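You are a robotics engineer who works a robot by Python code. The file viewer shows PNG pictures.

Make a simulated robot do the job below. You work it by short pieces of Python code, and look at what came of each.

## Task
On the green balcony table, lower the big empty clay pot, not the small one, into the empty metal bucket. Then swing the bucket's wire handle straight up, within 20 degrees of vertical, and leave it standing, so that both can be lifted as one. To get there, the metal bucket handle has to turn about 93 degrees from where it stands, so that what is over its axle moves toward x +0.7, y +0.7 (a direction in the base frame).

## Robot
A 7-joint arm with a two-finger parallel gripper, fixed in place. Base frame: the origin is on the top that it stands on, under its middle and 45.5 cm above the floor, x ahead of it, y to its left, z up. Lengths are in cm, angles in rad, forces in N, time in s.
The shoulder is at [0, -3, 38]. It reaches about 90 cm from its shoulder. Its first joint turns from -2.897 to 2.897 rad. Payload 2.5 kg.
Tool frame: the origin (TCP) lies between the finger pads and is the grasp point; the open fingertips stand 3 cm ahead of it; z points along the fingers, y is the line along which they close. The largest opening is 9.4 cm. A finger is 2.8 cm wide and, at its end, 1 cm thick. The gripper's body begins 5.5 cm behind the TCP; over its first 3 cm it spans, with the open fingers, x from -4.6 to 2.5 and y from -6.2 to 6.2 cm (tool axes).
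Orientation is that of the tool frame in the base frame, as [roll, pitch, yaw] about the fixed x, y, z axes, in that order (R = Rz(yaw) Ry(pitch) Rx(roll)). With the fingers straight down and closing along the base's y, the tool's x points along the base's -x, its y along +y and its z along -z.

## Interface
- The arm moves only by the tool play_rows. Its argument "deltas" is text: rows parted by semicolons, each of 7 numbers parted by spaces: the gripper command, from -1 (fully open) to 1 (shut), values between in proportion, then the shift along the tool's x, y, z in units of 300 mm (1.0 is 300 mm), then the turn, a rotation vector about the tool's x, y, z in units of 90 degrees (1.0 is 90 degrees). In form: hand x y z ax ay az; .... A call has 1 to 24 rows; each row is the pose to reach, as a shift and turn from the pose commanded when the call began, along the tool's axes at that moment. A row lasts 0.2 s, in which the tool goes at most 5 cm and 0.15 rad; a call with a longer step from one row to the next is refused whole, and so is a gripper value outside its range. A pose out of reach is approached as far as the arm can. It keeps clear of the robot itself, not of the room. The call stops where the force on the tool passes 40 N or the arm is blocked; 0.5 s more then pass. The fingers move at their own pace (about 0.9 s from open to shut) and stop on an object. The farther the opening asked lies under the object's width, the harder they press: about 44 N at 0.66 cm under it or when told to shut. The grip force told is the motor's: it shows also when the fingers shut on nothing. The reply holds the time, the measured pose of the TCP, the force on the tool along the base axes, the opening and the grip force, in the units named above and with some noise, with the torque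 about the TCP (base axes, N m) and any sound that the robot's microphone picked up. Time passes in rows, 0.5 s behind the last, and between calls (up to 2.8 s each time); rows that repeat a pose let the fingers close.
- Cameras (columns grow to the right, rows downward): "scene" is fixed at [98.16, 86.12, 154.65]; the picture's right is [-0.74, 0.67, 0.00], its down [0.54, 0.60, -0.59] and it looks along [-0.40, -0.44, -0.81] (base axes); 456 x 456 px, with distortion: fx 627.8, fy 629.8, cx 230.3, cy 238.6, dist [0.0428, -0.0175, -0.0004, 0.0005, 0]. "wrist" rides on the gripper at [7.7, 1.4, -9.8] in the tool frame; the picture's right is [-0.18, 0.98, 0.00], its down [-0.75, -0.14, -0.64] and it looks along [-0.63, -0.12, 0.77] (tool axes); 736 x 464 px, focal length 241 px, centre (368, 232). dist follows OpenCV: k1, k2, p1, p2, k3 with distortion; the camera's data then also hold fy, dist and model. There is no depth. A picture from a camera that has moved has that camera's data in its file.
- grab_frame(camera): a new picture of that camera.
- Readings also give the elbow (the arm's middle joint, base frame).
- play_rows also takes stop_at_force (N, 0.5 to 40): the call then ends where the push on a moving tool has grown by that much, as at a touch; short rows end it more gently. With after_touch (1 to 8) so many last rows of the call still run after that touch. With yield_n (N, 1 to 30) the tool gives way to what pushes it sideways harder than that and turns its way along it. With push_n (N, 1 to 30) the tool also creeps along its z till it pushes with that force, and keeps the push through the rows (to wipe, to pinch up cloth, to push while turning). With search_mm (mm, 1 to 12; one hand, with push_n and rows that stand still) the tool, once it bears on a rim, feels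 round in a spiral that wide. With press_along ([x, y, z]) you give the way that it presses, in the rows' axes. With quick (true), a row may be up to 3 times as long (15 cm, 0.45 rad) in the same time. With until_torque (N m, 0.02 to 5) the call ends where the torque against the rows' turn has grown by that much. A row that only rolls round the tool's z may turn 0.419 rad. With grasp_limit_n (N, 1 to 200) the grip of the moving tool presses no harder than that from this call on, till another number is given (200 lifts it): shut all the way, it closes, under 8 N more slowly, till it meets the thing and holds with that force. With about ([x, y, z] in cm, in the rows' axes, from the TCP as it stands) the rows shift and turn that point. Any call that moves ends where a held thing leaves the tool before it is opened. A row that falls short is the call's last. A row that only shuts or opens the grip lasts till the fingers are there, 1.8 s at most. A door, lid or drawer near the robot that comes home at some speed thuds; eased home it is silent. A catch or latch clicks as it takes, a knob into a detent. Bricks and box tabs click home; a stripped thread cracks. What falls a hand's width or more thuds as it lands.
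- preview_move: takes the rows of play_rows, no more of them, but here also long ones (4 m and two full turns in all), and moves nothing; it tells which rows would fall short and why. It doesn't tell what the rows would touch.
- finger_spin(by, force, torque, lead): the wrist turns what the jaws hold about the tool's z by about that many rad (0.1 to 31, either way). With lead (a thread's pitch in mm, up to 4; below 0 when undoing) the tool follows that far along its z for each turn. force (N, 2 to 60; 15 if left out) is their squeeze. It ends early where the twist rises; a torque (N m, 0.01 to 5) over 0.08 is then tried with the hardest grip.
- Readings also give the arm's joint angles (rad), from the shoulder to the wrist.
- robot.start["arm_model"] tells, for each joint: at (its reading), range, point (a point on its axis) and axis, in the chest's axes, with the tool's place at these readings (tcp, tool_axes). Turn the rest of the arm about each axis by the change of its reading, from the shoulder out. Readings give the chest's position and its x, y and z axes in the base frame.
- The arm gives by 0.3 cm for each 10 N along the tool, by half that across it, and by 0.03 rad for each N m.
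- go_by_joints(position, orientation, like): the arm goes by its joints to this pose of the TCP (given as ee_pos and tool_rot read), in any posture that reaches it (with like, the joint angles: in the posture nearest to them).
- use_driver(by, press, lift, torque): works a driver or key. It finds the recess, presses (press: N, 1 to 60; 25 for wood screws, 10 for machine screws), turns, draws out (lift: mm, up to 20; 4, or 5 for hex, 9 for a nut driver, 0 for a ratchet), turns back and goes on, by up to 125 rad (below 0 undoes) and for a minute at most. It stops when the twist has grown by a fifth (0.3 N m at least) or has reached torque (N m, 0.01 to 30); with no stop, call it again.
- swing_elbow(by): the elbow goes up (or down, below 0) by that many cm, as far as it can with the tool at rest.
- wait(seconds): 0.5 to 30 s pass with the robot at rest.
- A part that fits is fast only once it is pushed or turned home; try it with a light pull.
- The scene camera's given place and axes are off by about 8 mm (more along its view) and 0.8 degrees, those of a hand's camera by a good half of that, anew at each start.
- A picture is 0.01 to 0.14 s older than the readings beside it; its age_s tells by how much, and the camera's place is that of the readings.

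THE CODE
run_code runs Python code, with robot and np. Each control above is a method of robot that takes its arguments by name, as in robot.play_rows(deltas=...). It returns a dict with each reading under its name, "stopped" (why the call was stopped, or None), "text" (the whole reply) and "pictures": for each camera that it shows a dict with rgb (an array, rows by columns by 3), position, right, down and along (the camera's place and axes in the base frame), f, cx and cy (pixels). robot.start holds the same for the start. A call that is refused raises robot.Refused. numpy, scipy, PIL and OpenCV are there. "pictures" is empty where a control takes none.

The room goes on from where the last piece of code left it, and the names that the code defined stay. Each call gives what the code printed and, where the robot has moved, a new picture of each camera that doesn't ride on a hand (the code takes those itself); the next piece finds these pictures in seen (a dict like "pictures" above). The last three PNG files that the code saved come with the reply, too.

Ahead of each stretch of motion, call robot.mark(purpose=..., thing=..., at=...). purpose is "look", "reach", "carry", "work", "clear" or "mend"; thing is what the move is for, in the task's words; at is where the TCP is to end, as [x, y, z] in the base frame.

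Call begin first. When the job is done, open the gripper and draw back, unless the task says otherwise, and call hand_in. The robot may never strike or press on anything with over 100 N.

Request:
begin()

```text
The code runs in /workdir/runs/start0.
time_s: 0.0
ee_pos: [36.68, -11.53, 60.35]
tool_rot: [3.141, 0.0, -3.142]
force: [-0.3, 1.0, -1.1]
torque: [0.03, -0.03, 0.02]
opening: 9.37
grip_force: 0.1
joint angles: [0.192, 0.052, -0.038, 1.429, 0.002, 1.66, -0.23]
elbow: [5.61, -4.08, 74.55]
chest position: [0.02, -0.06, 38.06]
chest axes: [[1.0, 0.0, 0.0], [0.0, 1.0, 0.0], [0.0, 0.0, 1.0]]
at 0 s; pictures: scene
```

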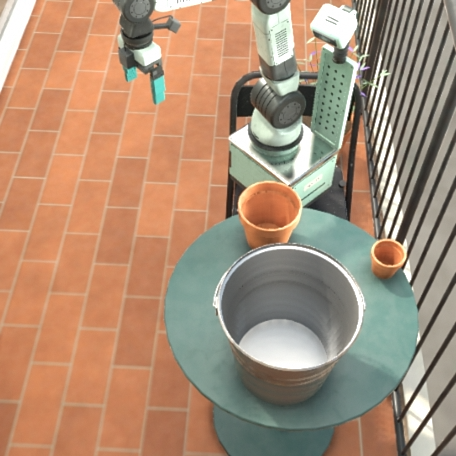

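```python
from PIL import Image
import cv2
s=robot.start
for k,v in s.items():
    if k not in('pictures',): print(k, v)
for c,p in s['pictures'].items():
    print(c,{k:v for k,v in p.items() if k!='rgb'})
def save(p,name,scale=1,crop=None):
    im=p['rgb'] if isinstance(p,dict) else p
    if crop: im=im[crop[1]:crop[3],crop[0]:crop[2]]
    im=cv2.resize(im,None,fx=scale,fy=scale,interpolation=cv2.INTER_CUBIC)
    Image.fromarray(im).save(name)
a=robot.grab_frame(camera='scene')
print(a.keys())
w=robot.grab_frame(camera='wrist')
print(w['text'])
sc0=a['pictures']['scene']; w0=w['pictures']['wrist']
print({k:v for k,v in w0.items() if k!='rgb'})
save(sc0,'sc.png',4,(150,160,440,440))
save(w0,'w.png',2)
```

```text
stopped None
text time_s: 0.0
ee_pos: [36.68, -11.53, 60.35]
tool_rot: [3.141, 0.0, -3.142]
force: [-0.3, 1.0, -1.1]
torque: [0.03, -0.03, 0.02]
opening: 9.37
grip_force: 0.1
joint angles: [0.192, 0.052, -0.038, 1.429, 0.002, 1.66, -0.23]
elbow: [5.61, -4.08, 74.55]
chest position: [0.02, -0.06, 38.06]
chest axes: [[1.0, 0.0, 0.0], [0.0, 1.0, 0.0], [0.0, 0.0, 1.0]]
time_s 0.0
ee_pos [36.68, -11.53, 60.35]
tool_rot [3.141, 0.0, -3.142]
force [-0.3, 1.0, -1.1]
torque [0.03, -0.03, 0.02]
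opening 9.37
grip_force 0.1
joint angles [0.192, 0.052, -0.038, 1.429, 0.002, 1.66, -0.23]
elbow [5.61, -4.08, 74.55]
chest position [0.02, -0.06, 38.06]
chest axes [[1.0, 0.0, 0.0], [0.0, 1.0, 0.0], [0.0, 0.0, 1.0]]
arm_model {'at': [0.19216, 0.05306, -0.03857, 1.42942, 0.00209, 1.65928, -0.23056], 'range': [[-2.86234, 2.86234], [-1.46608, 2.05949], [-2.56563, 2.56563], [0.03491, 2.56563], [-2.86234, 2.86234], [-2.00713, 2.00713], [-3.00197, 3.00197]], 'point': [[0.0, -3.0, -11.0], [0.0, -3.0, 0.0], [0.57, -3.11, 10.96], [5.52, -4.22, 36.32], [15.27, -6.5, 40.95], [36.65, -11.52, 42.9], [36.65, -11.52, 35.9]], 'axis': [[0.0, 0.0, -1.0], [0.1909, 0.9816, 0.0], [0.052, -0.0101, 0.9986], [0.2287, 0.9735, -0.002], [0.9697, -0.2276, 0.0884], [0.2285, 0.9735, 0.0], [0.0001, 0.0, -1.0]], 'slides': [False, False, False, False, False, False, False], 'tcp': [36.66, -11.52, 22.4], 'tool_axes': [[-1.0, -0.0001, -0.0001], [-0.0001, 1.0, 0.0], [0.0001, 0.0, -1.0]]}
scene {'position': array([ 98.16,  86.12, 154.65]), 'right': array([-0.7398,  0.6729,  0.    ]), 'down': array([ 0.5422,  0.5961, -0.5922]), 'along': array([-0.3984, -0.4381, -0.8058]), 'f': 627.8, 'cx': 230.3, 'cy': 238.6, 'fy': 629.8, 'dist': array([ 0.0428, -0.0175, -0.0004,  0.0005,  0.    ]), 'model': 'radial', 'age_s': 0.07}
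wrist {'position': array([ 28.88, -10.  ,  70.11]), 'right': array([ 1.840e-01,  9.829e-01, -1.000e-04]), 'down': array([ 0.7534, -0.141 ,  0.6424]), 'along': array([ 0.6314, -0.1183, -0.7665]), 'f': 241.2, 'cx': 368.0, 'cy': 232.0, 'age_s': 0.033}
dict_keys(['stopped', 'text', 'taken', 'pictures'])
taken
{'position': array([ 28.88, -10.  ,  70.11]), 'right': array([ 1.840e-01,  9.829e-01, -1.000e-04]), 'down': array([ 0.7534, -0.141 ,  0.6424]), 'along': array([ 0.6314, -0.1183, -0.7665]), 'f': 241.2, 'cx': 368.0, 'cy': 232.0, 'age_s': 0.033}
at 0 s; pictures: sc.png, w.png
```

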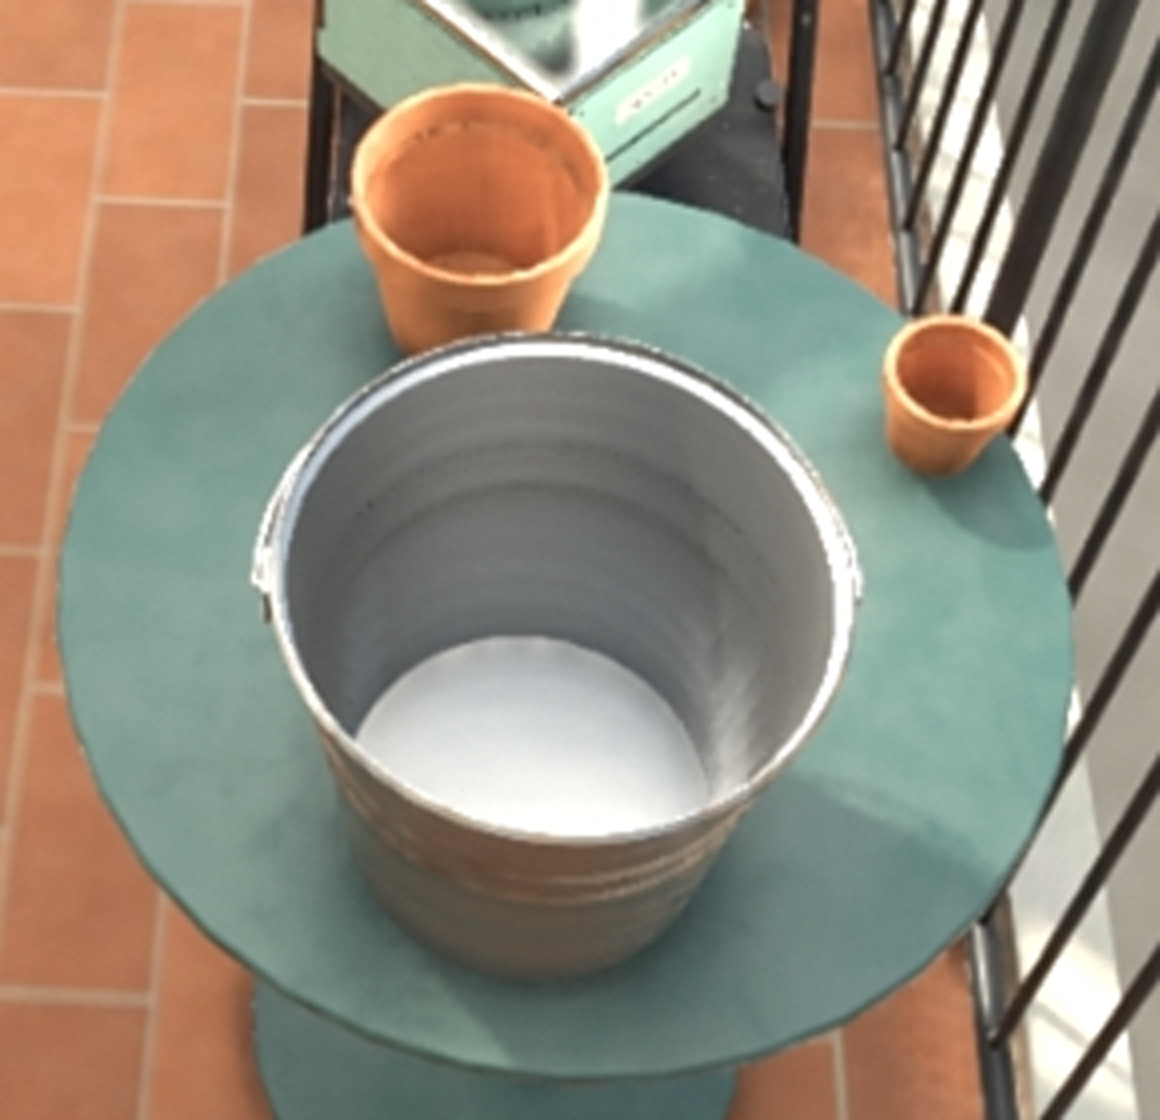

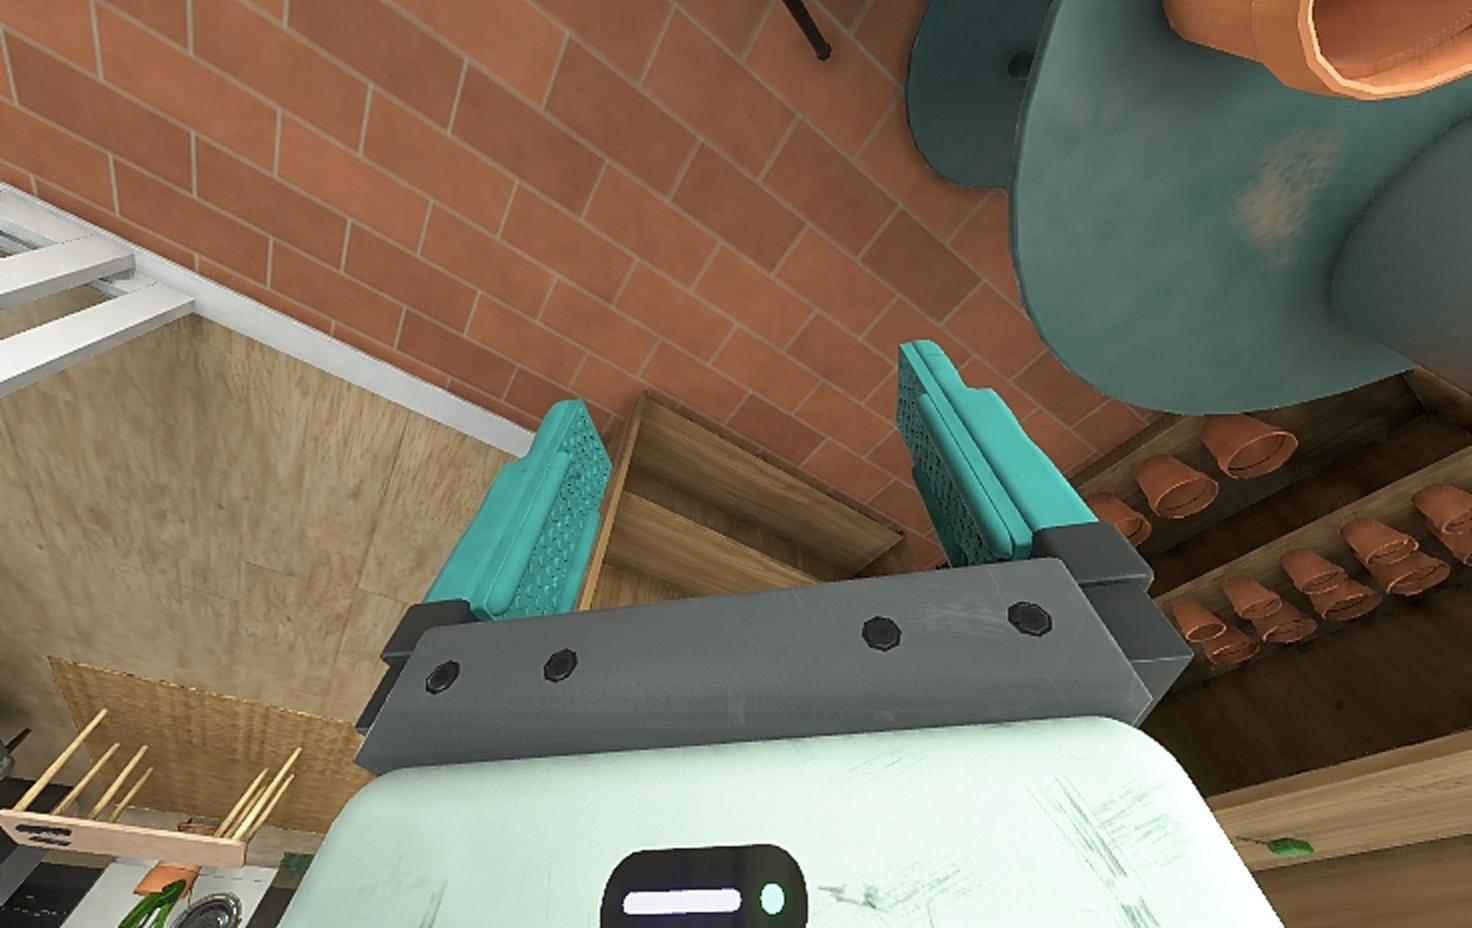

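```python
from scipy.optimize import least_squares
from scipy.spatial.transform import Rotation as Rot
from scipy import ndimage as ndi
def grab(cam,n=1):
    ps=[robot.grab_frame(camera=cam)['pictures'][cam] for _ in range(n)]
    p=dict(ps[-1]); p['rgb']=np.clip(np.mean([q['rgb'].astype(float) for q in ps],0)+.5,0,255).astype(np.uint8)
    for k in('position','right','down','along'): p[k]=np.mean([q[k] for q in ps],0)
    return p
def KD(p):
    return np.array([[p['f'],0,p['cx']],[0,p.get('fy',p['f']),p['cy']],[0,0,1.]]), np.array(p.get('dist',np.zeros(5)),float)
def Rc(p): return np.array([p['right'],p['down'],p['along']])
def proj(p,X):
    X=np.atleast_2d(X).astype(float); Y=(X-p['position'])@Rc(p).T
    K,D=KD(p)
    uv,_=cv2.projectPoints(Y,np.zeros(3),np.zeros(3),K,D)
    uv=uv[:,0]; uv[Y[:,2]<=0.5]=np.nan
    return uv
def ray(p,uv):
    K,D=KD(p); uv=np.atleast_2d(uv).astype(float)
    n=cv2.undistortPoints(uv[:,None,:],K,D)[:,0]
    d=np.c_[n,np.ones(len(n))]@Rc(p)
    return d/np.linalg.norm(d,axis=1)[:,None]
def onz(p,uv,z):
    d=ray(p,uv); t=(z-p['position'][2])/d[:,2]
    return p['position']+d*t[:,None]
def fitc(P):
    A=np.c_[2*P[:,0],2*P[:,1],np.ones(len(P))]; b=(P[:,:2]**2).sum(1)
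    x=np.linalg.lstsq(A,b,rcond=None)[0]; r=np.sqrt(x[2]+x[0]**2+x[1]**2)
    return np.round([x[0],x[1],r,np.std(np.hypot(P[:,0]-x[0],P[:,1]-x[1]))],2)
sc0=grab('scene',12); w0=grab('wrist',4)
def S(pts): return (np.array(pts,float)+.5)/4-.5+[150,160]
def W2(pts): return (np.array(pts,float)+.5)/2-.5
tab_s=S([(57,600),(75,480),(130,375),(220,285),(300,238),(640,194),(750,222),(850,278),(1040,490),(1074,640),(1040,810),(960,925),(820,1030),(600,1078),(400,1050),(250,965),(130,835),(75,725)])
tab_w=W2([(1055,10),(1025,100),(1010,200),(1020,300),(1060,365),(1120,400),(1200,415),(1300,402),(1400,370)])
pot_s=S([(352,185),(375,128),(420,94),(480,84),(550,100),(595,145),(609,190)])
pot_w=W2([(1298,10),(1305,55),(1335,88),(1375,100),(1420,93),(1465,75)])
buc_s=S([(273,600),(290,690),(340,760),(430,820),(560,842),(690,815),(790,750),(845,660),(855,590)])
for z in (20,24,26,28,30,32):
    print(z,fitc(onz(sc0,tab_s,z)),fitc(onz(w0,tab_w,z)),fitc(np.r_[onz(sc0,tab_s,z),onz(w0,tab_w,z)]))
for z in (34,36,38,40,42,44):
    print(z,fitc(onz(sc0,pot_s,z)),fitc(onz(w0,pot_w,z)),fitc(np.r_[onz(sc0,pot_s,z),onz(w0,pot_w,z)]))
for z in (46,50,52,54,56,58): print(z,fitc(onz(sc0,buc_s,z)))
save(sc0,'sc.png',7,(200,170,380,410))
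save(sc0,'sc2.png',3)
```

```text
20 [34.14 37.52 31.14  0.15] [39.47 46.78 33.86  0.1 ] [36.97 40.05 31.56  3.39]
24 [36.04 38.96 30.22  0.14] [38.63 42.25 31.16  0.09] [37.14 39.81 30.37  1.35]
26 [36.99 39.68 29.76  0.14] [38.21 39.98 29.81  0.09] [37.35 39.78 29.87  0.42]
28 [37.94 40.4  29.29  0.14] [37.78 37.71 28.46  0.09] [37.65 39.78 29.43  0.71]
30 [38.89 41.13 28.83  0.14] [37.36 35.45 27.1   0.08] [38.04 39.81 29.06  1.62]
32 [39.85 41.85 28.37  0.13] [36.94 33.18 25.75  0.08] [38.5  39.84 28.75  2.52]
34 [24.24 19.42  7.91  0.09] [28.65 28.84  9.15  0.04] [26.76 23.46 10.83  2.06]
36 [25.47 20.52  7.78  0.09] [28.66 26.69  8.64  0.04] [27.21 23.25  9.63  1.44]
38 [26.69 21.63  7.65  0.09] [28.67 24.54  8.14  0.04] [27.75 23.06  8.62  0.73]
40 [27.92 22.73  7.52  0.09] [28.68 22.39  7.63  0.04] [28.39 22.84  7.87  0.26]
42 [29.14 23.84  7.39  0.09] [28.7  20.24  7.12  0.03] [29.07 22.42  7.4   1.  ]
44 [30.37 24.95  7.26  0.08] [28.71 18.08  6.62  0.03] [29.42 21.57  7.26  1.92]
46 [46.49 46.52 14.6   0.27]
50 [48.39 47.98 14.06  0.26]
52 [49.34 48.71 13.79  0.25]
54 [50.29 49.44 13.52  0.25]
56 [51.24 50.17 13.25  0.24]
58 [52.19 50.9  12.99  0.24]
at 0 s; pictures: sc.png, sc2.png
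```

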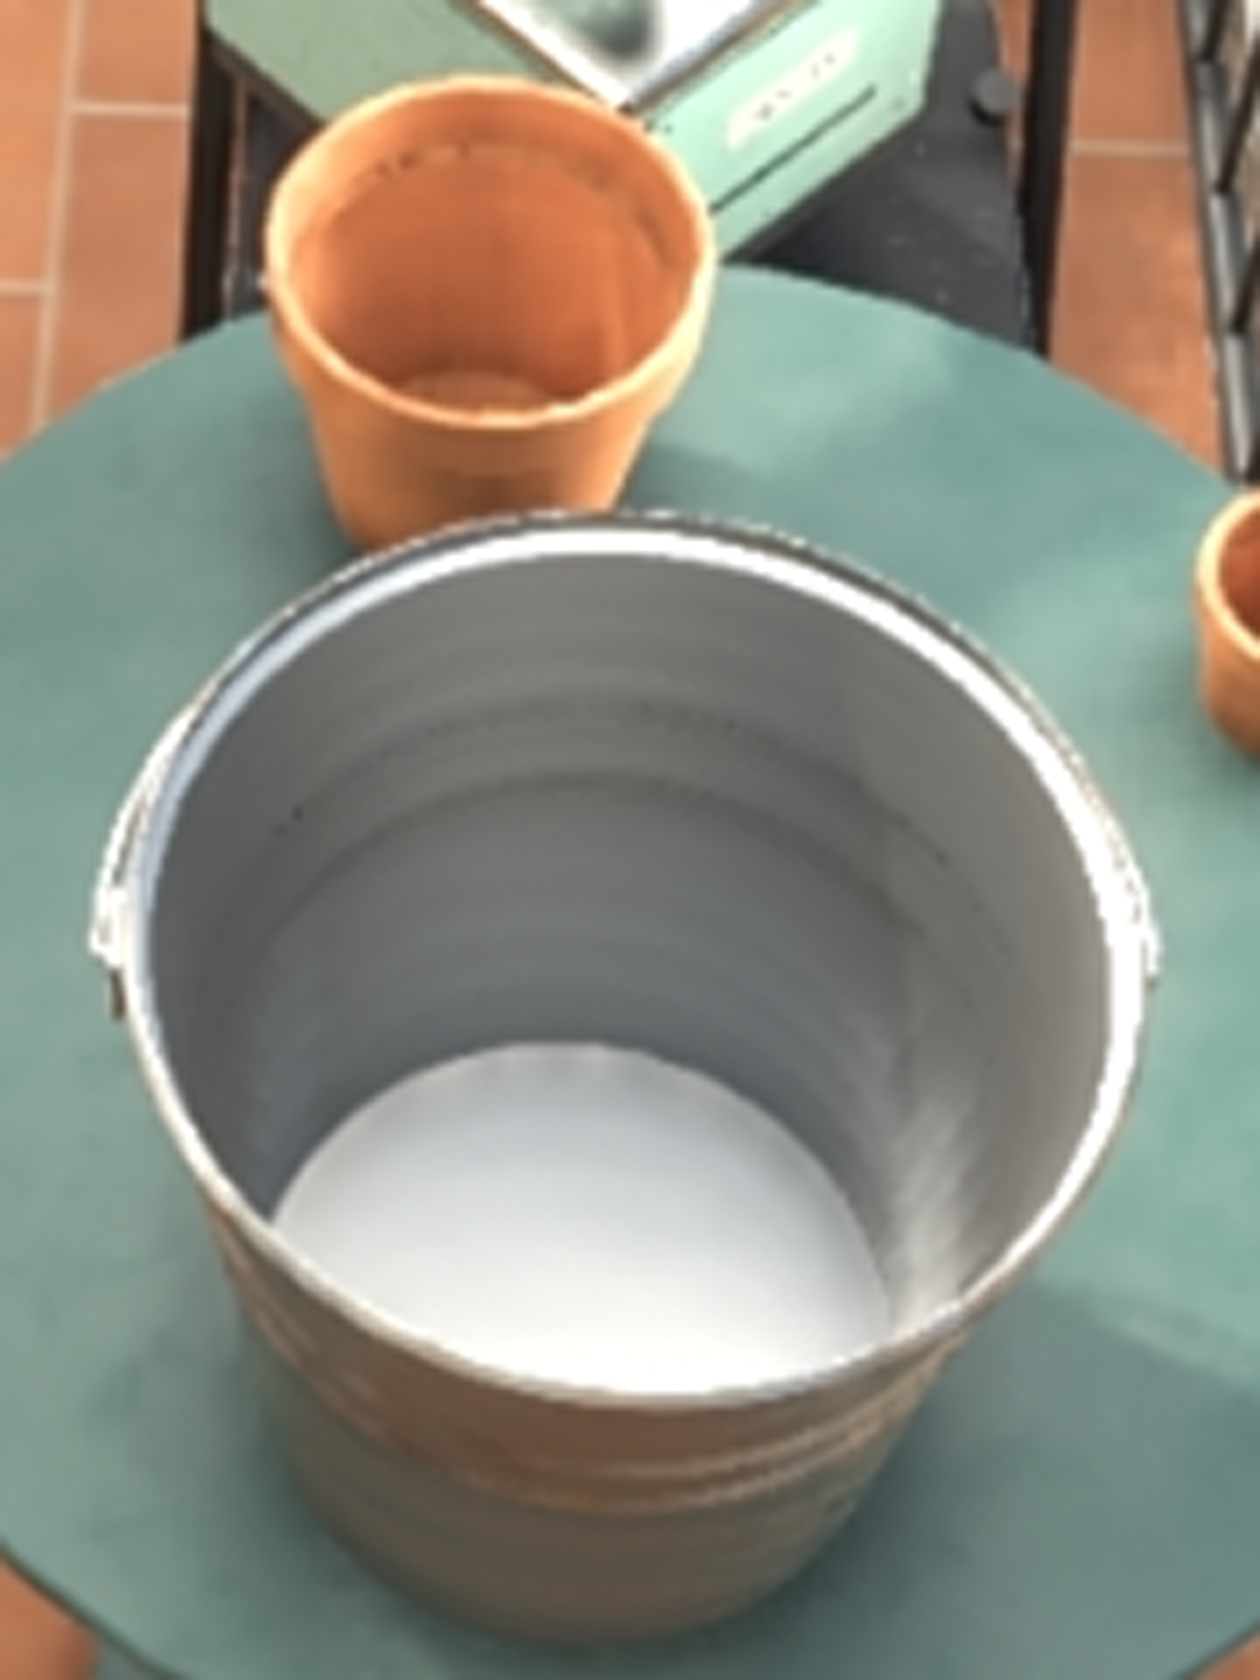

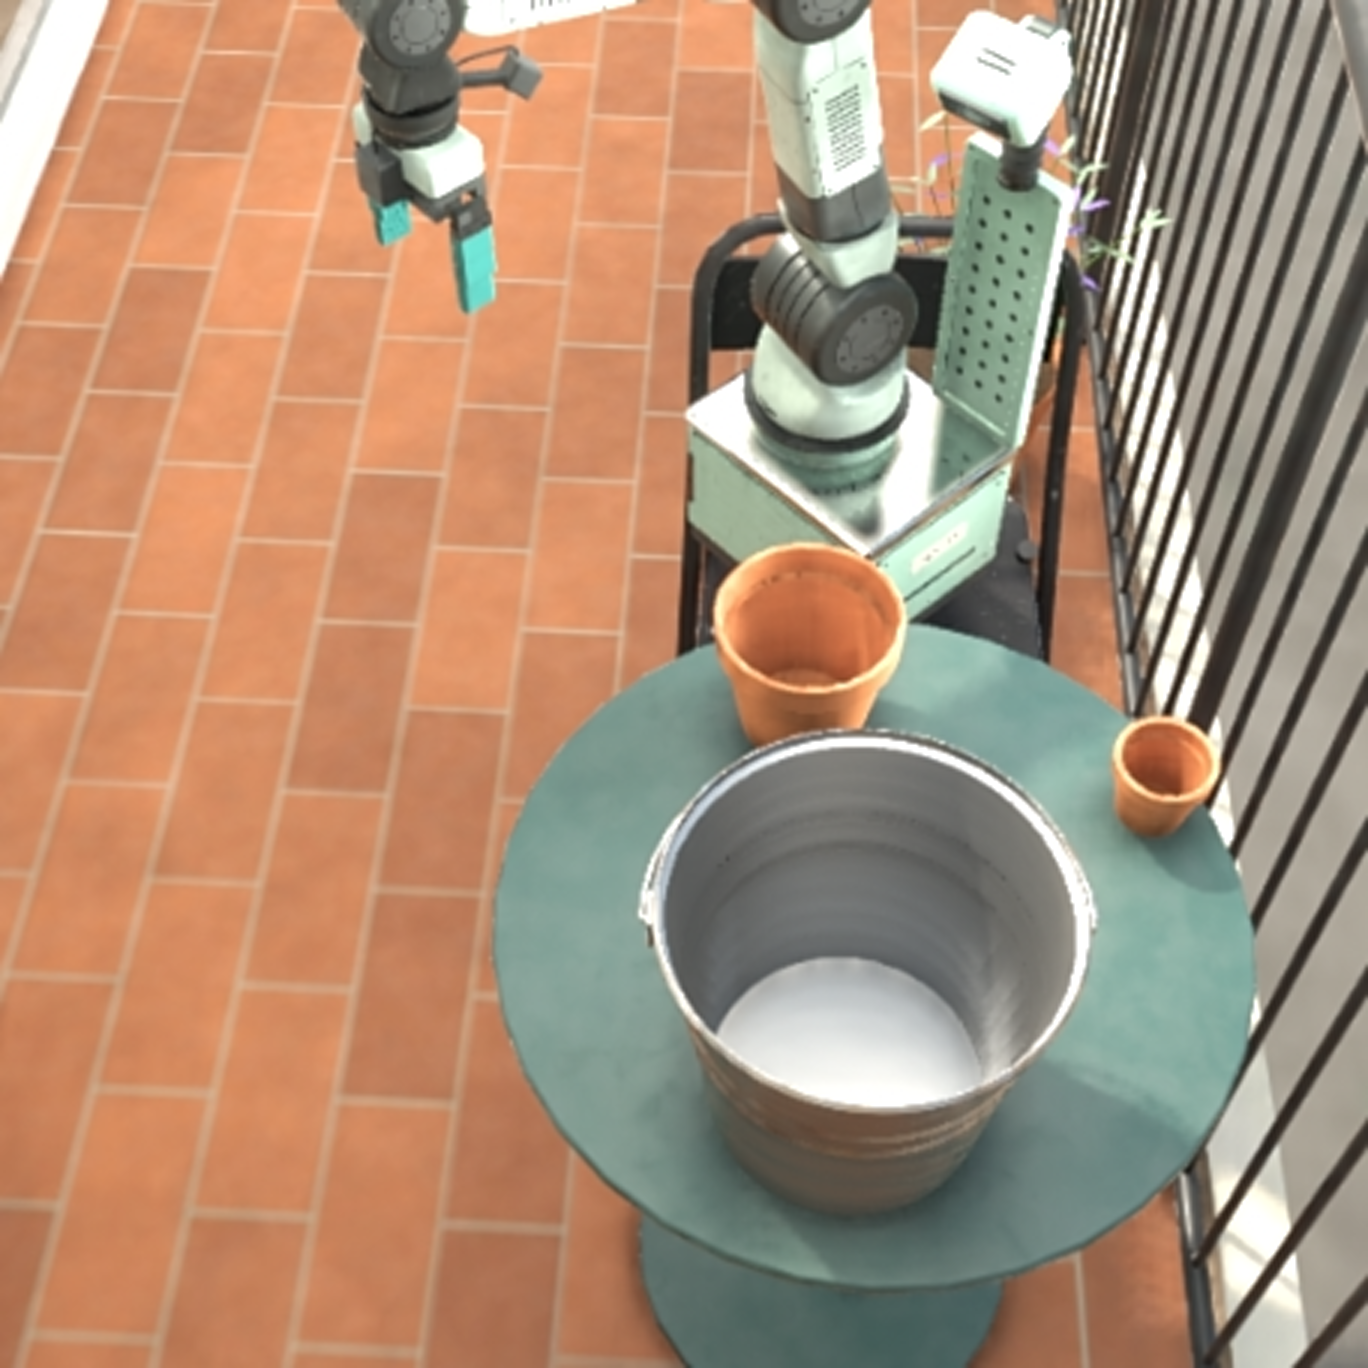

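```python
def S7(pts): return (np.array(pts,float)+.5)/7-.5+[200,170]
bb=S7([(268,1410),(300,1485),(380,1572),(480,1625),(600,1645),(720,1625),(820,1565),(890,1480)])
bi=S7([(275,1215),(320,1150),(400,1083),(480,1050),(570,1040),(680,1063),(780,1130),(850,1215),(890,1320)])
print('outer bottom',fitc(onz(sc0,bb,26.5)))
for z in(26.5,27.5,28.5): print('floor',z,fitc(onz(sc0,bi,z)))
ri=S7([(152,920),(170,830),(230,730),(330,635),(450,575),(600,553),(750,570),(900,640),(1020,750),(1095,880),(1112,1000),(1085,1130),(1000,1262),(880,1348),(650,1392),(480,1355),(330,1270),(220,1150),(165,1030)])
ro=S7([(125,940),(140,1050),(200,1170),(310,1290),(470,1380),(650,1410),(850,1378),(990,1300),(1090,1180),(1140,1050),(600,527),(400,572),(800,560)])
for z in(48,50,52,54,56): print('rim',z,fitc(onz(sc0,ri,z)),fitc(onz(sc0,ro,z)), onz(sc0,S7([(100,940),(1152,965)]),z).round(1).tolist())
print(onz(w0,W2([(1332,270),(1331,295),(1340,320),(1345,235)]),26.5))
am=s['arm_model']
q0=np.array(am['at']); QR=np.array(am['range']); PT=np.array(am['point'])+[0,0,38]; AX=np.array(am['axis']); AX/=np.linalg.norm(AX,axis=1)[:,None]
def fk(q,full=False):
    R=np.eye(3); t=np.zeros(3); pts=[]
    for i in range(7):
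        pts.append(R@PT[i]+t)
        Ri=Rot.from_rotvec(AX[i]*(q[i]-q0[i])).as_matrix()
        t=t+R@(PT[i]-Ri@PT[i]); R=R@Ri
    p=R@(np.array(am['tcp'])+[0,0,38])+t; Rt=R@np.array(am['tool_axes']).T
    return (p,Rt,np.array(pts)) if full else (p,Rt)
def ik(p,R,qi):
    def f(q):
        a,b=fk(q); return np.r_[a-p,30*Rot.from_matrix(b@R.T).as_rotvec(),0.05*(q-qi)]
    r=least_squares(f,np.clip(qi,QR[:,0]+1e-3,QR[:,1]-1e-3),bounds=(QR[:,0],QR[:,1]))
    return r.x,np.linalg.norm(r.fun[:6])
print(fk(q0,True))
# fingertips in the scene picture
print(proj(sc0,[[36.68+dx,-11.53+dy,57.35] for dy in(5.7,-4.7) for dx in(1.4,-1.4)])*3+1)
save(sc0,'sc.png',8,(105,0,195,115))
```

```text
outer bottom [4.835e+01 4.871e+01 1.051e+01 4.000e-02]
floor 26.5 [48.59 48.35 10.    0.09]
floor 27.5 [48.97 48.65  9.92  0.09]
floor 28.5 [49.36 48.94  9.84  0.09]
rim 48 [47.53 47.75 13.33  0.1 ] [47.42 47.64 14.1   0.07] [[58.5, 37.7, 48.0], [37.3, 57.9, 48.0]]
rim 50 [48.48 48.47 13.08  0.09] [48.37 48.36 13.84  0.07] [[59.2, 38.6, 50.0], [38.5, 58.5, 50.0]]
rim 52 [49.43 49.19 12.83  0.09] [49.32 49.08 13.57  0.06] [[59.9, 39.5, 52.0], [39.6, 59.0, 52.0]]
rim 54 [50.38 49.9  12.58  0.09] [50.27 49.8  13.31  0.06] [[60.7, 40.4, 54.0], [40.7, 59.5, 54.0]]
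rim 56 [51.33 50.62 12.33  0.09] [51.23 50.53 13.04  0.06] [[61.4, 41.3, 56.0], [41.9, 60.0, 56.0]]
[[52.46901547 38.97855773 26.5       ]
 [54.95950531 40.21107038 26.5       ]
 [57.79628282 42.45554258 26.5       ]
 [49.42205703 38.34279954 26.5       ]]
(array([ 36.66, -11.52,  60.4 ]), array([[-1.e+00, -1.e-04,  1.e-04],
       [-1.e-04,  1.e+00,  0.e+00],
       [-1.e-04,  0.e+00, -1.e+00]]), array([[  0.  ,  -3.  ,  27.  ],
       [  0.  ,  -3.  ,  38.  ],
       [  0.57,  -3.11,  48.96],
       [  5.52,  -4.22,  74.32],
       [ 15.27,  -6.5 ,  78.95],
       [ 36.65, -11.52,  80.9 ],
       [ 36.65, -11.52,  73.9 ]]))
[[461.26566868 321.4544747 ]
 [490.25874557 304.50253481]
 [378.30163445 253.36004397]
 [407.06516196 237.4351065 ]]
at 0 s; pictures: sc.png
```

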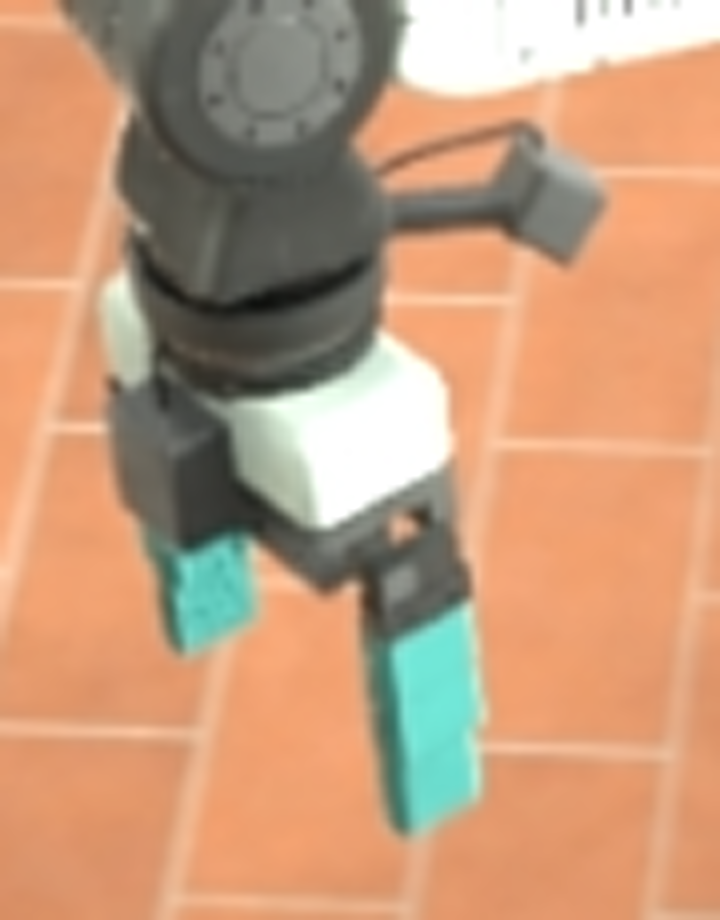

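```python
from scipy.spatial.transform import Slerp
from scipy.interpolate import PchipInterpolator, CubicSpline
def Rtool(az,th):
    # tool y points outward along azimuth az; fingers lean outward by th from straight down
    a=np.radians(az); t=np.radians(th); u=np.array([np.cos(a),np.sin(a),0]); k=np.array([0,0,1.])
    z=u*np.sin(t)-k*np.cos(t); y=u*np.cos(t)+k*np.sin(t)
    return np.c_[np.cross(y,z),y,z]
def Rof(r): return Rot.from_euler('xyz',r['tool_rot']).as_matrix()
cmd={'p':np.array([36.67,-11.52,60.38]),'R':Rtool(90,0),'g':-1.0}
def gof(w): return float(np.clip(1-2*w/9.4,-1,1))
def rows_of(poses):
    out=[];pp,Rp=cmd['p'],cmd['R']; ms=mr=0
    for p,R,g in poses:
        d=cmd['R'].T@(np.array(p)-cmd['p'])/30; a=Rot.from_matrix(cmd['R'].T@R).as_rotvec()/(np.pi/2)
        ms=max(ms,np.linalg.norm(p-pp)); mr=max(mr,Rot.from_matrix(Rp.T@R).magnitude()); pp,Rp=np.array(p),R
        out.append(' '.join('%.5f'%v for v in [g,*d,*a]))
    print('rows',len(out),'max step %.2f cm %.3f rad'%(ms,mr))
    return '; '.join(out)
log=[]
def play(poses,**kw):
    r=robot.play_rows(deltas=rows_of(poses),**kw); log.append(r)
    if r['stopped']: cmd.update(p=np.array(r['ee_pos']),R=Rof(r),g=poses[-1][2])
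    else: cmd.update(p=np.array(poses[-1][0],float),R=poses[-1][1],g=poses[-1][2])
    print(r['text']); print('cmd',cmd['p'].round(2)); return r
def prev(poses):
    r=robot.preview_move(deltas=rows_of(poses)); print(r['text'])
def ease(n,a=0.3):
    t=np.linspace(0,1,2001); v=np.minimum(1,np.minimum(t,1-t)/a); v=np.sin(v*np.pi/2)+0.05
    c=np.cumsum(v); c=(c-c[0])/(c[-1]-c[0]); return np.interp(np.arange(1,n+1)/n,t,c)
def path(keys,n,a=0.3):
    # keys: [x,y,z,az,th,g]
    K=np.array(keys,float); d=np.diff(K,axis=0)
    L=np.r_[0,np.cumsum(np.sqrt((d[:,:3]**2).sum(1)+(0.4*d[:,3])**2+(0.4*d[:,4])**2))]
    f=PchipInterpolator(L/L[-1],K)
    return [(v[:3],Rtool(v[3],v[4]),float(np.clip(v[5],-1,1))) for v in f(ease(n,a))]
SH=np.array([0,-3,0.])
def pol(r,az,z): return np.array([r*np.cos(np.radians(az)),-3+r*np.sin(np.radians(az)),z])
q=q0.copy()
for p,th in [((24,17,55),10),((23.3,17.4,38.5),10),(pol(42,46.8,61),25),(pol(54,46.8,63),28),(pol(62,46.8,55),25),(pol(65.5,46.8,46),14),(pol(66.5,46.8,38.7),10),(pol(66,46.8,38.7),5),(pol(53.7,46.8,48.5),90),(pol(53.7,46.8,49),70),(pol(68.7,46.8,64),90)]:
    q,e=ik(np.array(p),Rtool(46.8,th),q); print(np.round(p,1),th,q.round(2),round(e,2))
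P1=path([[*cmd['p'],90,0,-1],[24.5,16.5,55,46.8,10,0]],12)
prev(P1)
```

```text
[24 17 55] 10 [ 0.22 -0.33  0.66  1.9   0.27  1.35  1.14] 0.0
[23.3 17.4 38.5] 10 [ 0.2  -0.2   0.81  2.33  0.25  0.79  1.2 ] 0.0
[28.8 27.6 61. ] 25 [ 0.21 -0.13  0.9   1.61  0.16  1.18  1.44] 0.0
[37.  36.4 63. ] 28 [-0.29  0.32  0.78  1.16 -0.32  1.27  1.76] 0.0
[42.4 42.2 55. ] 25 [-0.46  0.58  0.69  1.   -0.46  1.24  1.8 ] 0.0
[44.8 44.7 46. ] 14 [-0.58  0.83  0.64  0.78 -0.5   1.39  1.77] 0.0
[45.5 45.5 38.7] 10 [-0.59  0.92  0.61  0.82 -0.52  1.34  1.78] 0.0
[45.2 45.1 38.7] 5 [-0.63  0.98  0.61  0.67 -0.51  1.49  1.75] 0.0
[36.8 36.1 48.5] 90 [-0.48  0.23  0.38  2.31  0.03 -0.96  1.47] 0.0
[36.8 36.1 49. ] 70 [-0.47  0.1   0.37  2.17  0.09 -0.35  1.46] 0.0
[47.  47.1 64. ] 90 [-0.61  0.37  0.28  1.54  0.16 -0.34  1.32] 0.0
rows 12 max step 3.26 cm 0.081 rad
every row is in reach
at 0 s; pictures: scene
```

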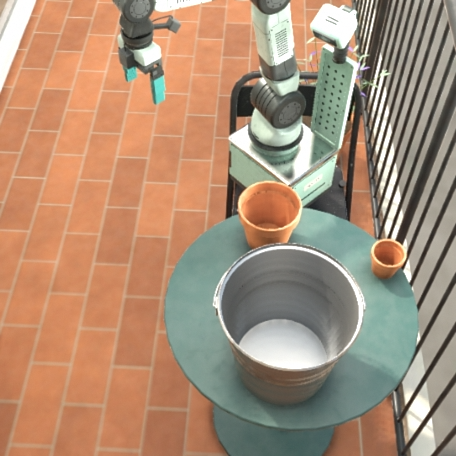

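```python
robot.mark(purpose='reach',thing='big clay pot',at=[23.3,17.4,38.5])
P1=path([[*cmd['p'],90,0,-1],[27.5,7,58,58,7,-0.3],[22.6,16.3,52,46.8,10,0]],12)
r=play(P1)
w1=grab('wrist',3); sc1=grab('scene',6)
save(w1,'w.png',2)
```

```text
rows 12 max step 3.57 cm 0.097 rad
time_s: 2.9
ee_pos: [22.45, 16.44, 51.92]
tool_rot: [2.966, -0.001, 2.39]
force: [-1.2, 0.4, 0.4]
torque: [0.0, 0.0, -0.01]
opening: 4.72
grip_force: 0.0
joint angles: [-0.014, -0.333, 0.494, 2.025, 0.225, 1.251, 1.197]
elbow: [-8.93, -1.34, 73.7]
joints allow a turn about the tool's z of: [0.698, -4.538]
chest position: [0.02, -0.06, 38.06]
chest axes: [[1.0, 0.0, 0.0], [0.0, 1.0, 0.0], [0.0, 0.0, 1.0]]
cmd [22.6 16.3 52. ]
at 3 s; pictures: scene, w.png
```

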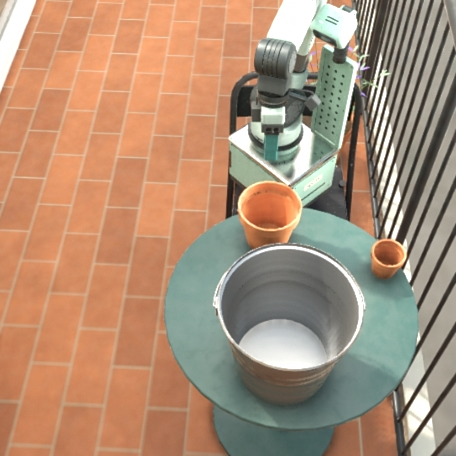

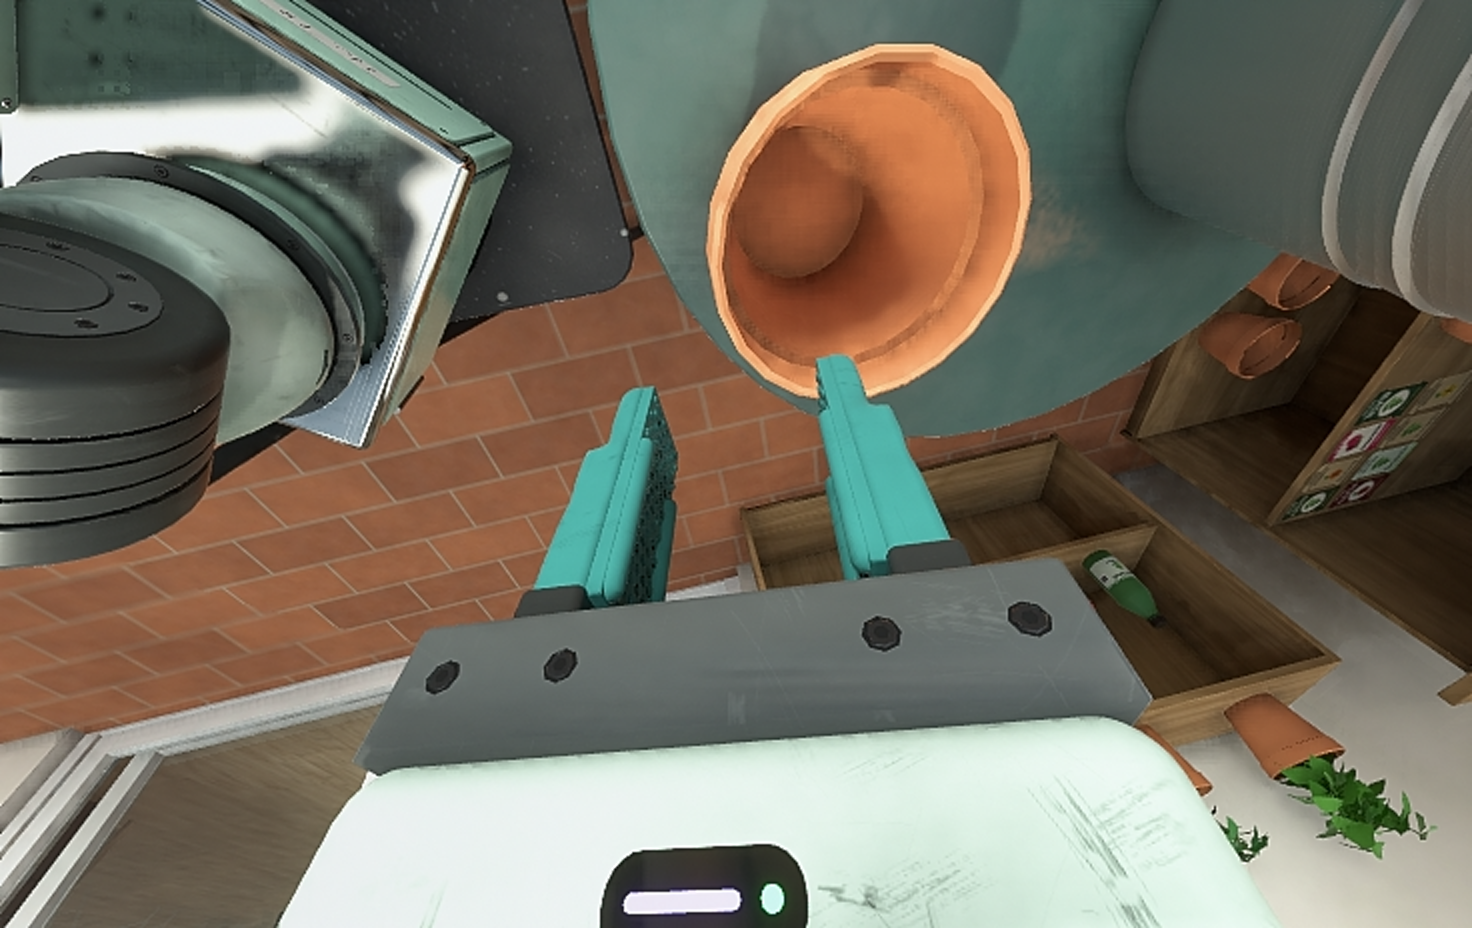

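```python
def corr(p,d):
    q=dict(p); R=Rc(p); U,_,Vt=np.linalg.svd(R); R=U@Vt
    q['position']=p['position']+d[:3]@R
    R2=Rot.from_rotvec(np.radians(d[3:])).as_matrix()@R
    q['right'],q['down'],q['along']=R2; return q
def circ(c,r,z,n=360):
    a=np.linspace(0,2*np.pi,n); return np.c_[c[0]+r*np.cos(a),c[1]+r*np.sin(a),np.full(n,z)]
def dcurve(p,X,uv):
    c=proj(p,X); a=c[:-1]; b=c[1:]; ok=~np.isnan(a+b).any(1); a=a[ok]; b=b[ok]; e=b-a
    out=[]
    for u in uv:
        t=np.clip(((u-a)*e).sum(1)/(e**2).sum(1),0,1); d=u-(a+e*t[:,None]); i=np.argmin((d**2).sum(1))
        out.append(np.sign(e[i,0]*d[i,1]-e[i,1]*d[i,0])*np.linalg.norm(d[i]))
    return np.array(out)
R0=Rof(s); wt=dict(w0); wt['position']=R0.T@(w0['position']-np.array(s['ee_pos']))
for k in('right','down','along'): wt[k]=R0.T@w0[k]
print(wt['position'])
FT=np.array([[1.4,4.685,3],[1.4,-4.685,3],[1.4,2.36,3],[1.4,-2.36,3],[-1.4,-4.685,3],[-1.4,4.685,3]]); FU=W2([(899,345),(581,398),(817,357),(654,387),(611,467),(898,428)])
print((proj(wt,FT)*2+.5).round(0))
cams={'s':sc0,'w0':w0,'w1':w1}
obs=[('s','tab',tab_s),('w0','tab',tab_w),('s','pot',pot_s),('w0','pot',pot_w),
('w1','tab',W2([(588,10),(597,90),(620,180),(660,262),(720,345),(790,402),(940,437),(1050,405),(1150,355),(1250,280)])),
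('w1','pot',W2([(880,44),(932,44),(985,66),(1018,115),(1031,185),(1019,262),(985,325),(935,372),(880,396),(800,396),(755,375),(722,335),(707,270),(709,210),(726,158),(760,108),(820,64)])),
('w1','poti',W2([(882,53),(928,54),(975,76),(1007,120),(1018,185),(1007,258),(975,318),(928,362),(880,386),(800,386),(760,366),(732,325),(721,270),(724,210),(738,165),(770,115),(822,74)])),
('s','bb',bb),('s','ri',ri),('s','ro',ro),
('w1','bb',W2([(1158,5),(1135,60),(1125,125),(1130,170),(1145,197)])),('w0','bb',W2([(1332,270),(1331,295),(1345,235),(1380,185),(1430,140)])),
('w1','pf',W2([(803,126),(845,145),(863,200),(845,250),(797,277),(755,262),(735,225)]))]
names=['tx','ty','tr','tz','px','py','pr','pz','pri','bx','by','bbr','ri','ro','rz','pfr']
x0=[37.3,39.8,29.7,26.5,28.3,22.6,7.55,40,7,48.4,48.5,10.5,13.1,13.85,50,4.5]
def shapes(v):
    return {'tab':circ((v['tx'],v['ty']),v['tr'],v['tz']),'pot':circ((v['px'],v['py']),v['pr'],v['pz']),'poti':circ((v['px'],v['py']),v['pri'],v['pz']),'pf':circ((v['px'],v['py']),v['pfr'],v['tz']+1),
     'bb':circ((v['bx'],v['by']),v['bbr'],v['tz']),'ri':circ((v['bx'],v['by']),v['ri'],v['rz']),'ro':circ((v['bx'],v['by']),v['ro'],v['rz'])}
def res(x,verb=False):
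    v=dict(zip(names,x[12:])); sh=shapes(v); out=[x[:3]/[.5,.5,.8],x[3:6]/.5,x[6:9]/.3,x[9:12]/.3]
    for c,n,uv in obs:
        d=dcurve(corr(cams[c],x[:6] if c=='s' else x[6:12]),sh[n],uv); out.append(d/0.8)
        if verb: print(c,n,d.mean().round(2),d.std().round(2))
    out.append((proj(corr(wt,x[6:12]),FT)-FU).ravel()/3)
    return np.concatenate(out)
fit=least_squares(res,np.r_[np.zeros(12),x0],loss='soft_l1'); X=fit.x; res(X,True)
V=dict(zip(names,X[12:].round(2))); print(X[:12].round(2)); print({k:float(v) for k,v in V.items()})
print(np.sqrt(np.diag(np.linalg.inv(fit.jac.T@fit.jac))).round(2))
save(w1,'w.png',5,(335,10,535,215)); save(w0,'w0.png',6,(570,0,736,70))
```

```text
[ 7.80062259  1.5326066  -9.75909341]
[[890. 328.]
 [573. 382.]
 [807. 342.]
 [647. 369.]
 [606. 453.]
 [889. 410.]]
s tab 0.08 0.56
w0 tab 0.32 0.6
s pot -0.4 0.39
w0 pot 0.06 0.56
w1 tab -0.8 1.25
w1 pot 0.38 1.52
w1 poti -0.27 0.98
s bb 0.32 0.88
s ri 0.02 0.56
s ro 0.04 0.43
w1 bb -0.13 0.67
w0 bb 0.21 0.86
w1 pf 0.24 0.86
[ 0.28  0.05 -0.32  0.19  0.22 -0.15 -0.17 -0.47  0.05 -0.13  0.12  0.2 ]
{'tx': 37.52, 'ty': 39.8, 'tr': 29.8, 'tz': 25.45, 'px': 28.19, 'py': 22.6, 'pr': 7.72, 'pz': 39.1, 'pri': 7.27, 'bx': 49.16, 'by': 48.87, 'bbr': 10.14, 'ri': 13.01, 'ro': 13.73, 'rz': 50.38, 'pfr': 4.48}
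[0.43 0.44 0.6  0.17 0.18 0.28 0.09 0.1  0.19 0.21 0.17 0.14 0.12 0.16
 0.12 0.27 0.09 0.1  0.03 0.2  0.04 0.13 0.17 0.1  0.08 0.08 0.28 0.06]
at 3 s; pictures: w.png, w0.png
```

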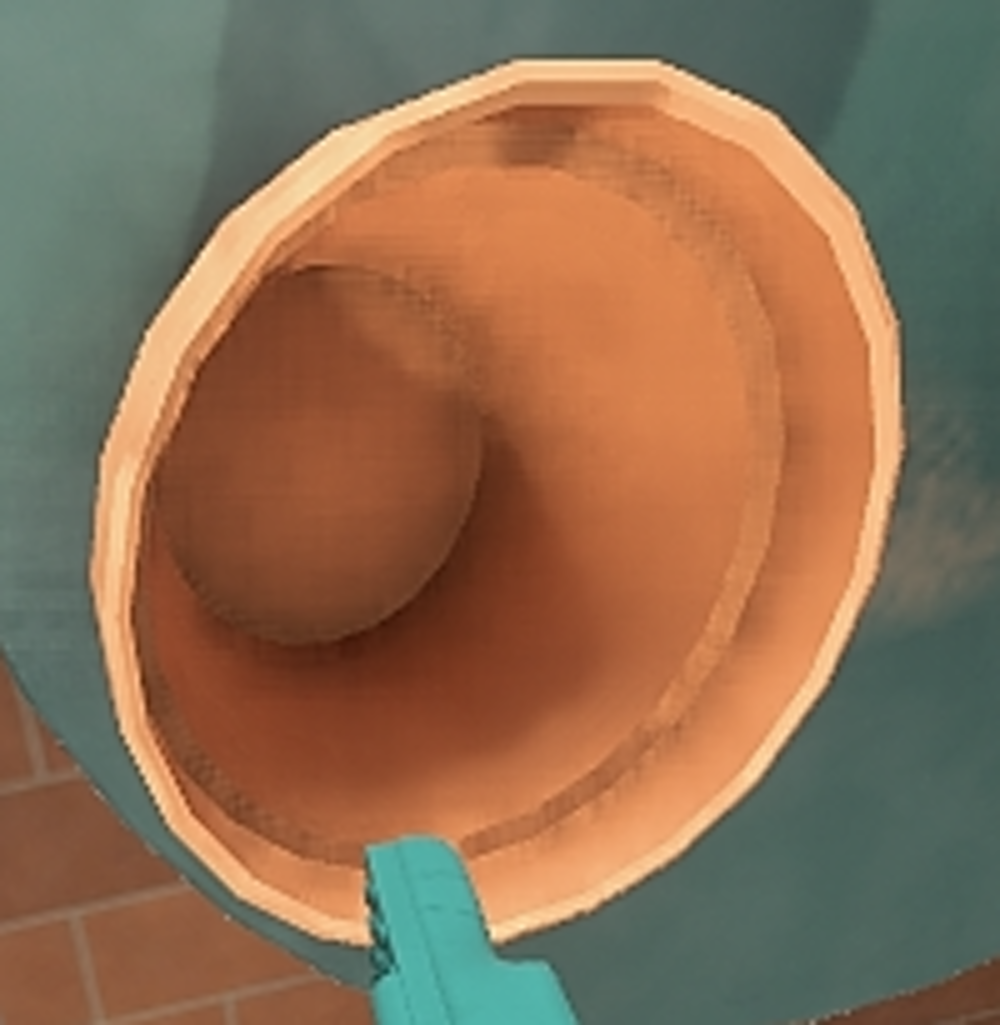

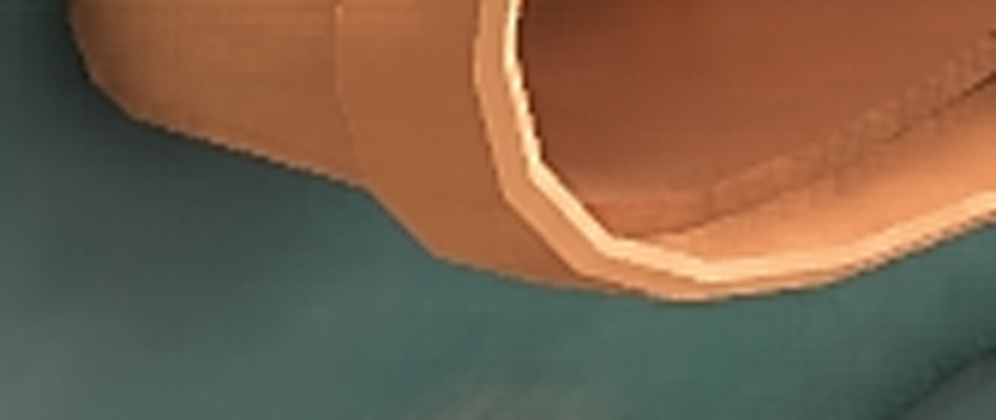

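```python
def C(pts,sc,o): return (np.array(pts,float)+.5)/sc-.5+o
w0c=corr(w0,X[6:12]); w1c=corr(w1,X[6:12]); sc0c=corr(sc0,X[:6])
def fitrz(lst,r,z):
    f=least_squares(lambda v:np.concatenate([dcurve(p,circ((V['px'],V['py']),v[0],v[1]),uv) for p,uv in lst]),[r,z]); return f.x.round(2),f.fun.std().round(2)
print('bottom',fitrz([(w0c,C([(70,10),(88,75),(135,120)],6,(570,0)))],5,26))
print('collar low',fitrz([(w0c,C([(338,10),(338,90),(370,185),(435,257)],6,(570,0)))],7,36))
print('collar top',fitrz([(w0c,C([(478,10),(473,70),(500,190),(575,272),(690,302),(830,285)],6,(570,0)))],7.7,39))
print('inner top',fitrz([(w0c,C([(520,10),(520,60),(541,160),(612,236),(710,260),(830,252),(980,195)],6,(570,0)))],7,39))
print('inner top',fitrz([(w1c,C([(525,107),(650,106),(755,150),(828,235),(868,345),(870,470),(848,600),(805,685),(730,780),(610,875),(490,918),(350,918),(255,880),(185,810),(140,690),(135,580),(155,460),(200,360),(260,280),(380,155)],5,(335,10)))],7,39))
print('ledge up',fitrz([(w1c,C([(780,350),(785,450),(765,560),(715,690),(640,770),(540,830),(300,850),(215,800)],5,(335,10)))],7,36))
print('ledge low',fitrz([(w1c,C([(540,165),(660,210),(740,320),(752,450),(730,580),(680,685),(600,765),(490,825)],5,(335,10)))],6.5,36))
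wtc=corr(wt,X[6:12])
for uv in[(1062,560),(428,630),(1152,700),(357,762),(1192,657),(1150,570)]:
    d=ray(wtc,W2([uv]))[0]; print(uv,[(wtc['position']+d*(x-wtc['position'][0])/d[0]).round(1) for x in(2.5,1.5)])
```

```text
bottom (array([ 5.46, 25.96]), np.float64(0.23))
collar low (array([ 7.74, 36.53]), np.float64(0.2))
collar top (array([ 7.81, 39.21]), np.float64(0.31))
inner top (array([ 7.26, 39.18]), np.float64(0.49))
inner top (array([ 7.03, 39.35]), np.float64(0.8))
ledge up (array([ 6.68, 37.14]), np.float64(0.83))
ledge low (array([ 6.38, 36.52]), np.float64(0.77))
(1062, 560) [array([ 2.5,  4.7, -5.4]), array([ 1.5,  5.2, -4.7])]
(428, 630) [array([ 2.5, -4.4, -5.4]), array([ 1.5, -5.4, -4.7])]
(1152, 700) [array([ 2.5,  4.6, -7.2]), array([ 1.5,  5.2, -6.8])]
(357, 762) [array([ 2.5, -4.4, -7.2]), array([ 1.5, -5.4, -6.8])]
(1192, 657) [array([ 2.5,  5.3, -6.8]), array([ 1.5,  6. , -6.3])]
(1150, 570) [array([ 2.5,  5.5, -5.7]), array([ 1.5,  6.3, -5. ])]
at 3 s; pictures: none, as the robot has not moved
```

```python
AZ=46.8; U=np.array([np.cos(np.radians(AZ)),np.sin(np.radians(AZ)),0]); T=np.array([-U[1],U[0],0])
G=np.array([V['px'],V['py'],38.45])-7.35*U
robot.mark(purpose='reach',thing='big clay pot',at=G.round(1).tolist())
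r=play(path([[*cmd['p'],AZ,10,0],[*G,AZ,10,0]],7,0.4))
w2=grab('wrist',3); sc2=grab('scene',6)
def over(p,curves,name,sc=2,crop=None):
    im=p['rgb']; o=np.zeros(2)
    if crop: im=im[crop[1]:crop[3],crop[0]:crop[2]]; o=np.array(crop[:2])
    im=cv2.resize(im,None,fx=sc,fy=sc,interpolation=cv2.INTER_CUBIC).copy()
    cols=[(255,0,0),(0,0,255),(255,255,0),(255,0,255),(0,255,0)]
    for i,c in enumerate(curves):
        for u in (proj(p,c)-o+.5)*sc-.5:
            if np.isfinite(u).all() and abs(u).max()<5000: cv2.circle(im,(int(round(u[0])),int(round(u[1]))),1,cols[i%5],-1)
    Image.fromarray(im).save(name)
sh=shapes(V)
over(corr(w2,X[6:12]),[sh['pot'][::3],sh['poti'][::3],sh['bb'][::3],sh['tab']],'w.png')
```

```text
rows 7 max step 2.69 cm 0.000 rad
time_s: 4.8
ee_pos: [23.15, 17.26, 38.41]
tool_rot: [2.965, -0.002, 2.391]
force: [0.2, 0.0, -0.3]
torque: [0.02, -0.02, 0.0]
opening: 4.72
grip_force: 0.0
joint angles: [-0.016, -0.171, 0.62, 2.339, 0.188, 0.778, 1.267]
elbow: [-2.97, -0.89, 74.36]
joints allow a turn about the tool's z of: [0.524, -4.363]
chest position: [0.02, -0.06, 38.06]
chest axes: [[1.0, 0.0, 0.0], [0.0, 1.0, 0.0], [0.0, 0.0, 1.0]]
cmd [23.16 17.24 38.45]
at 5 s; pictures: scene, w.png
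```

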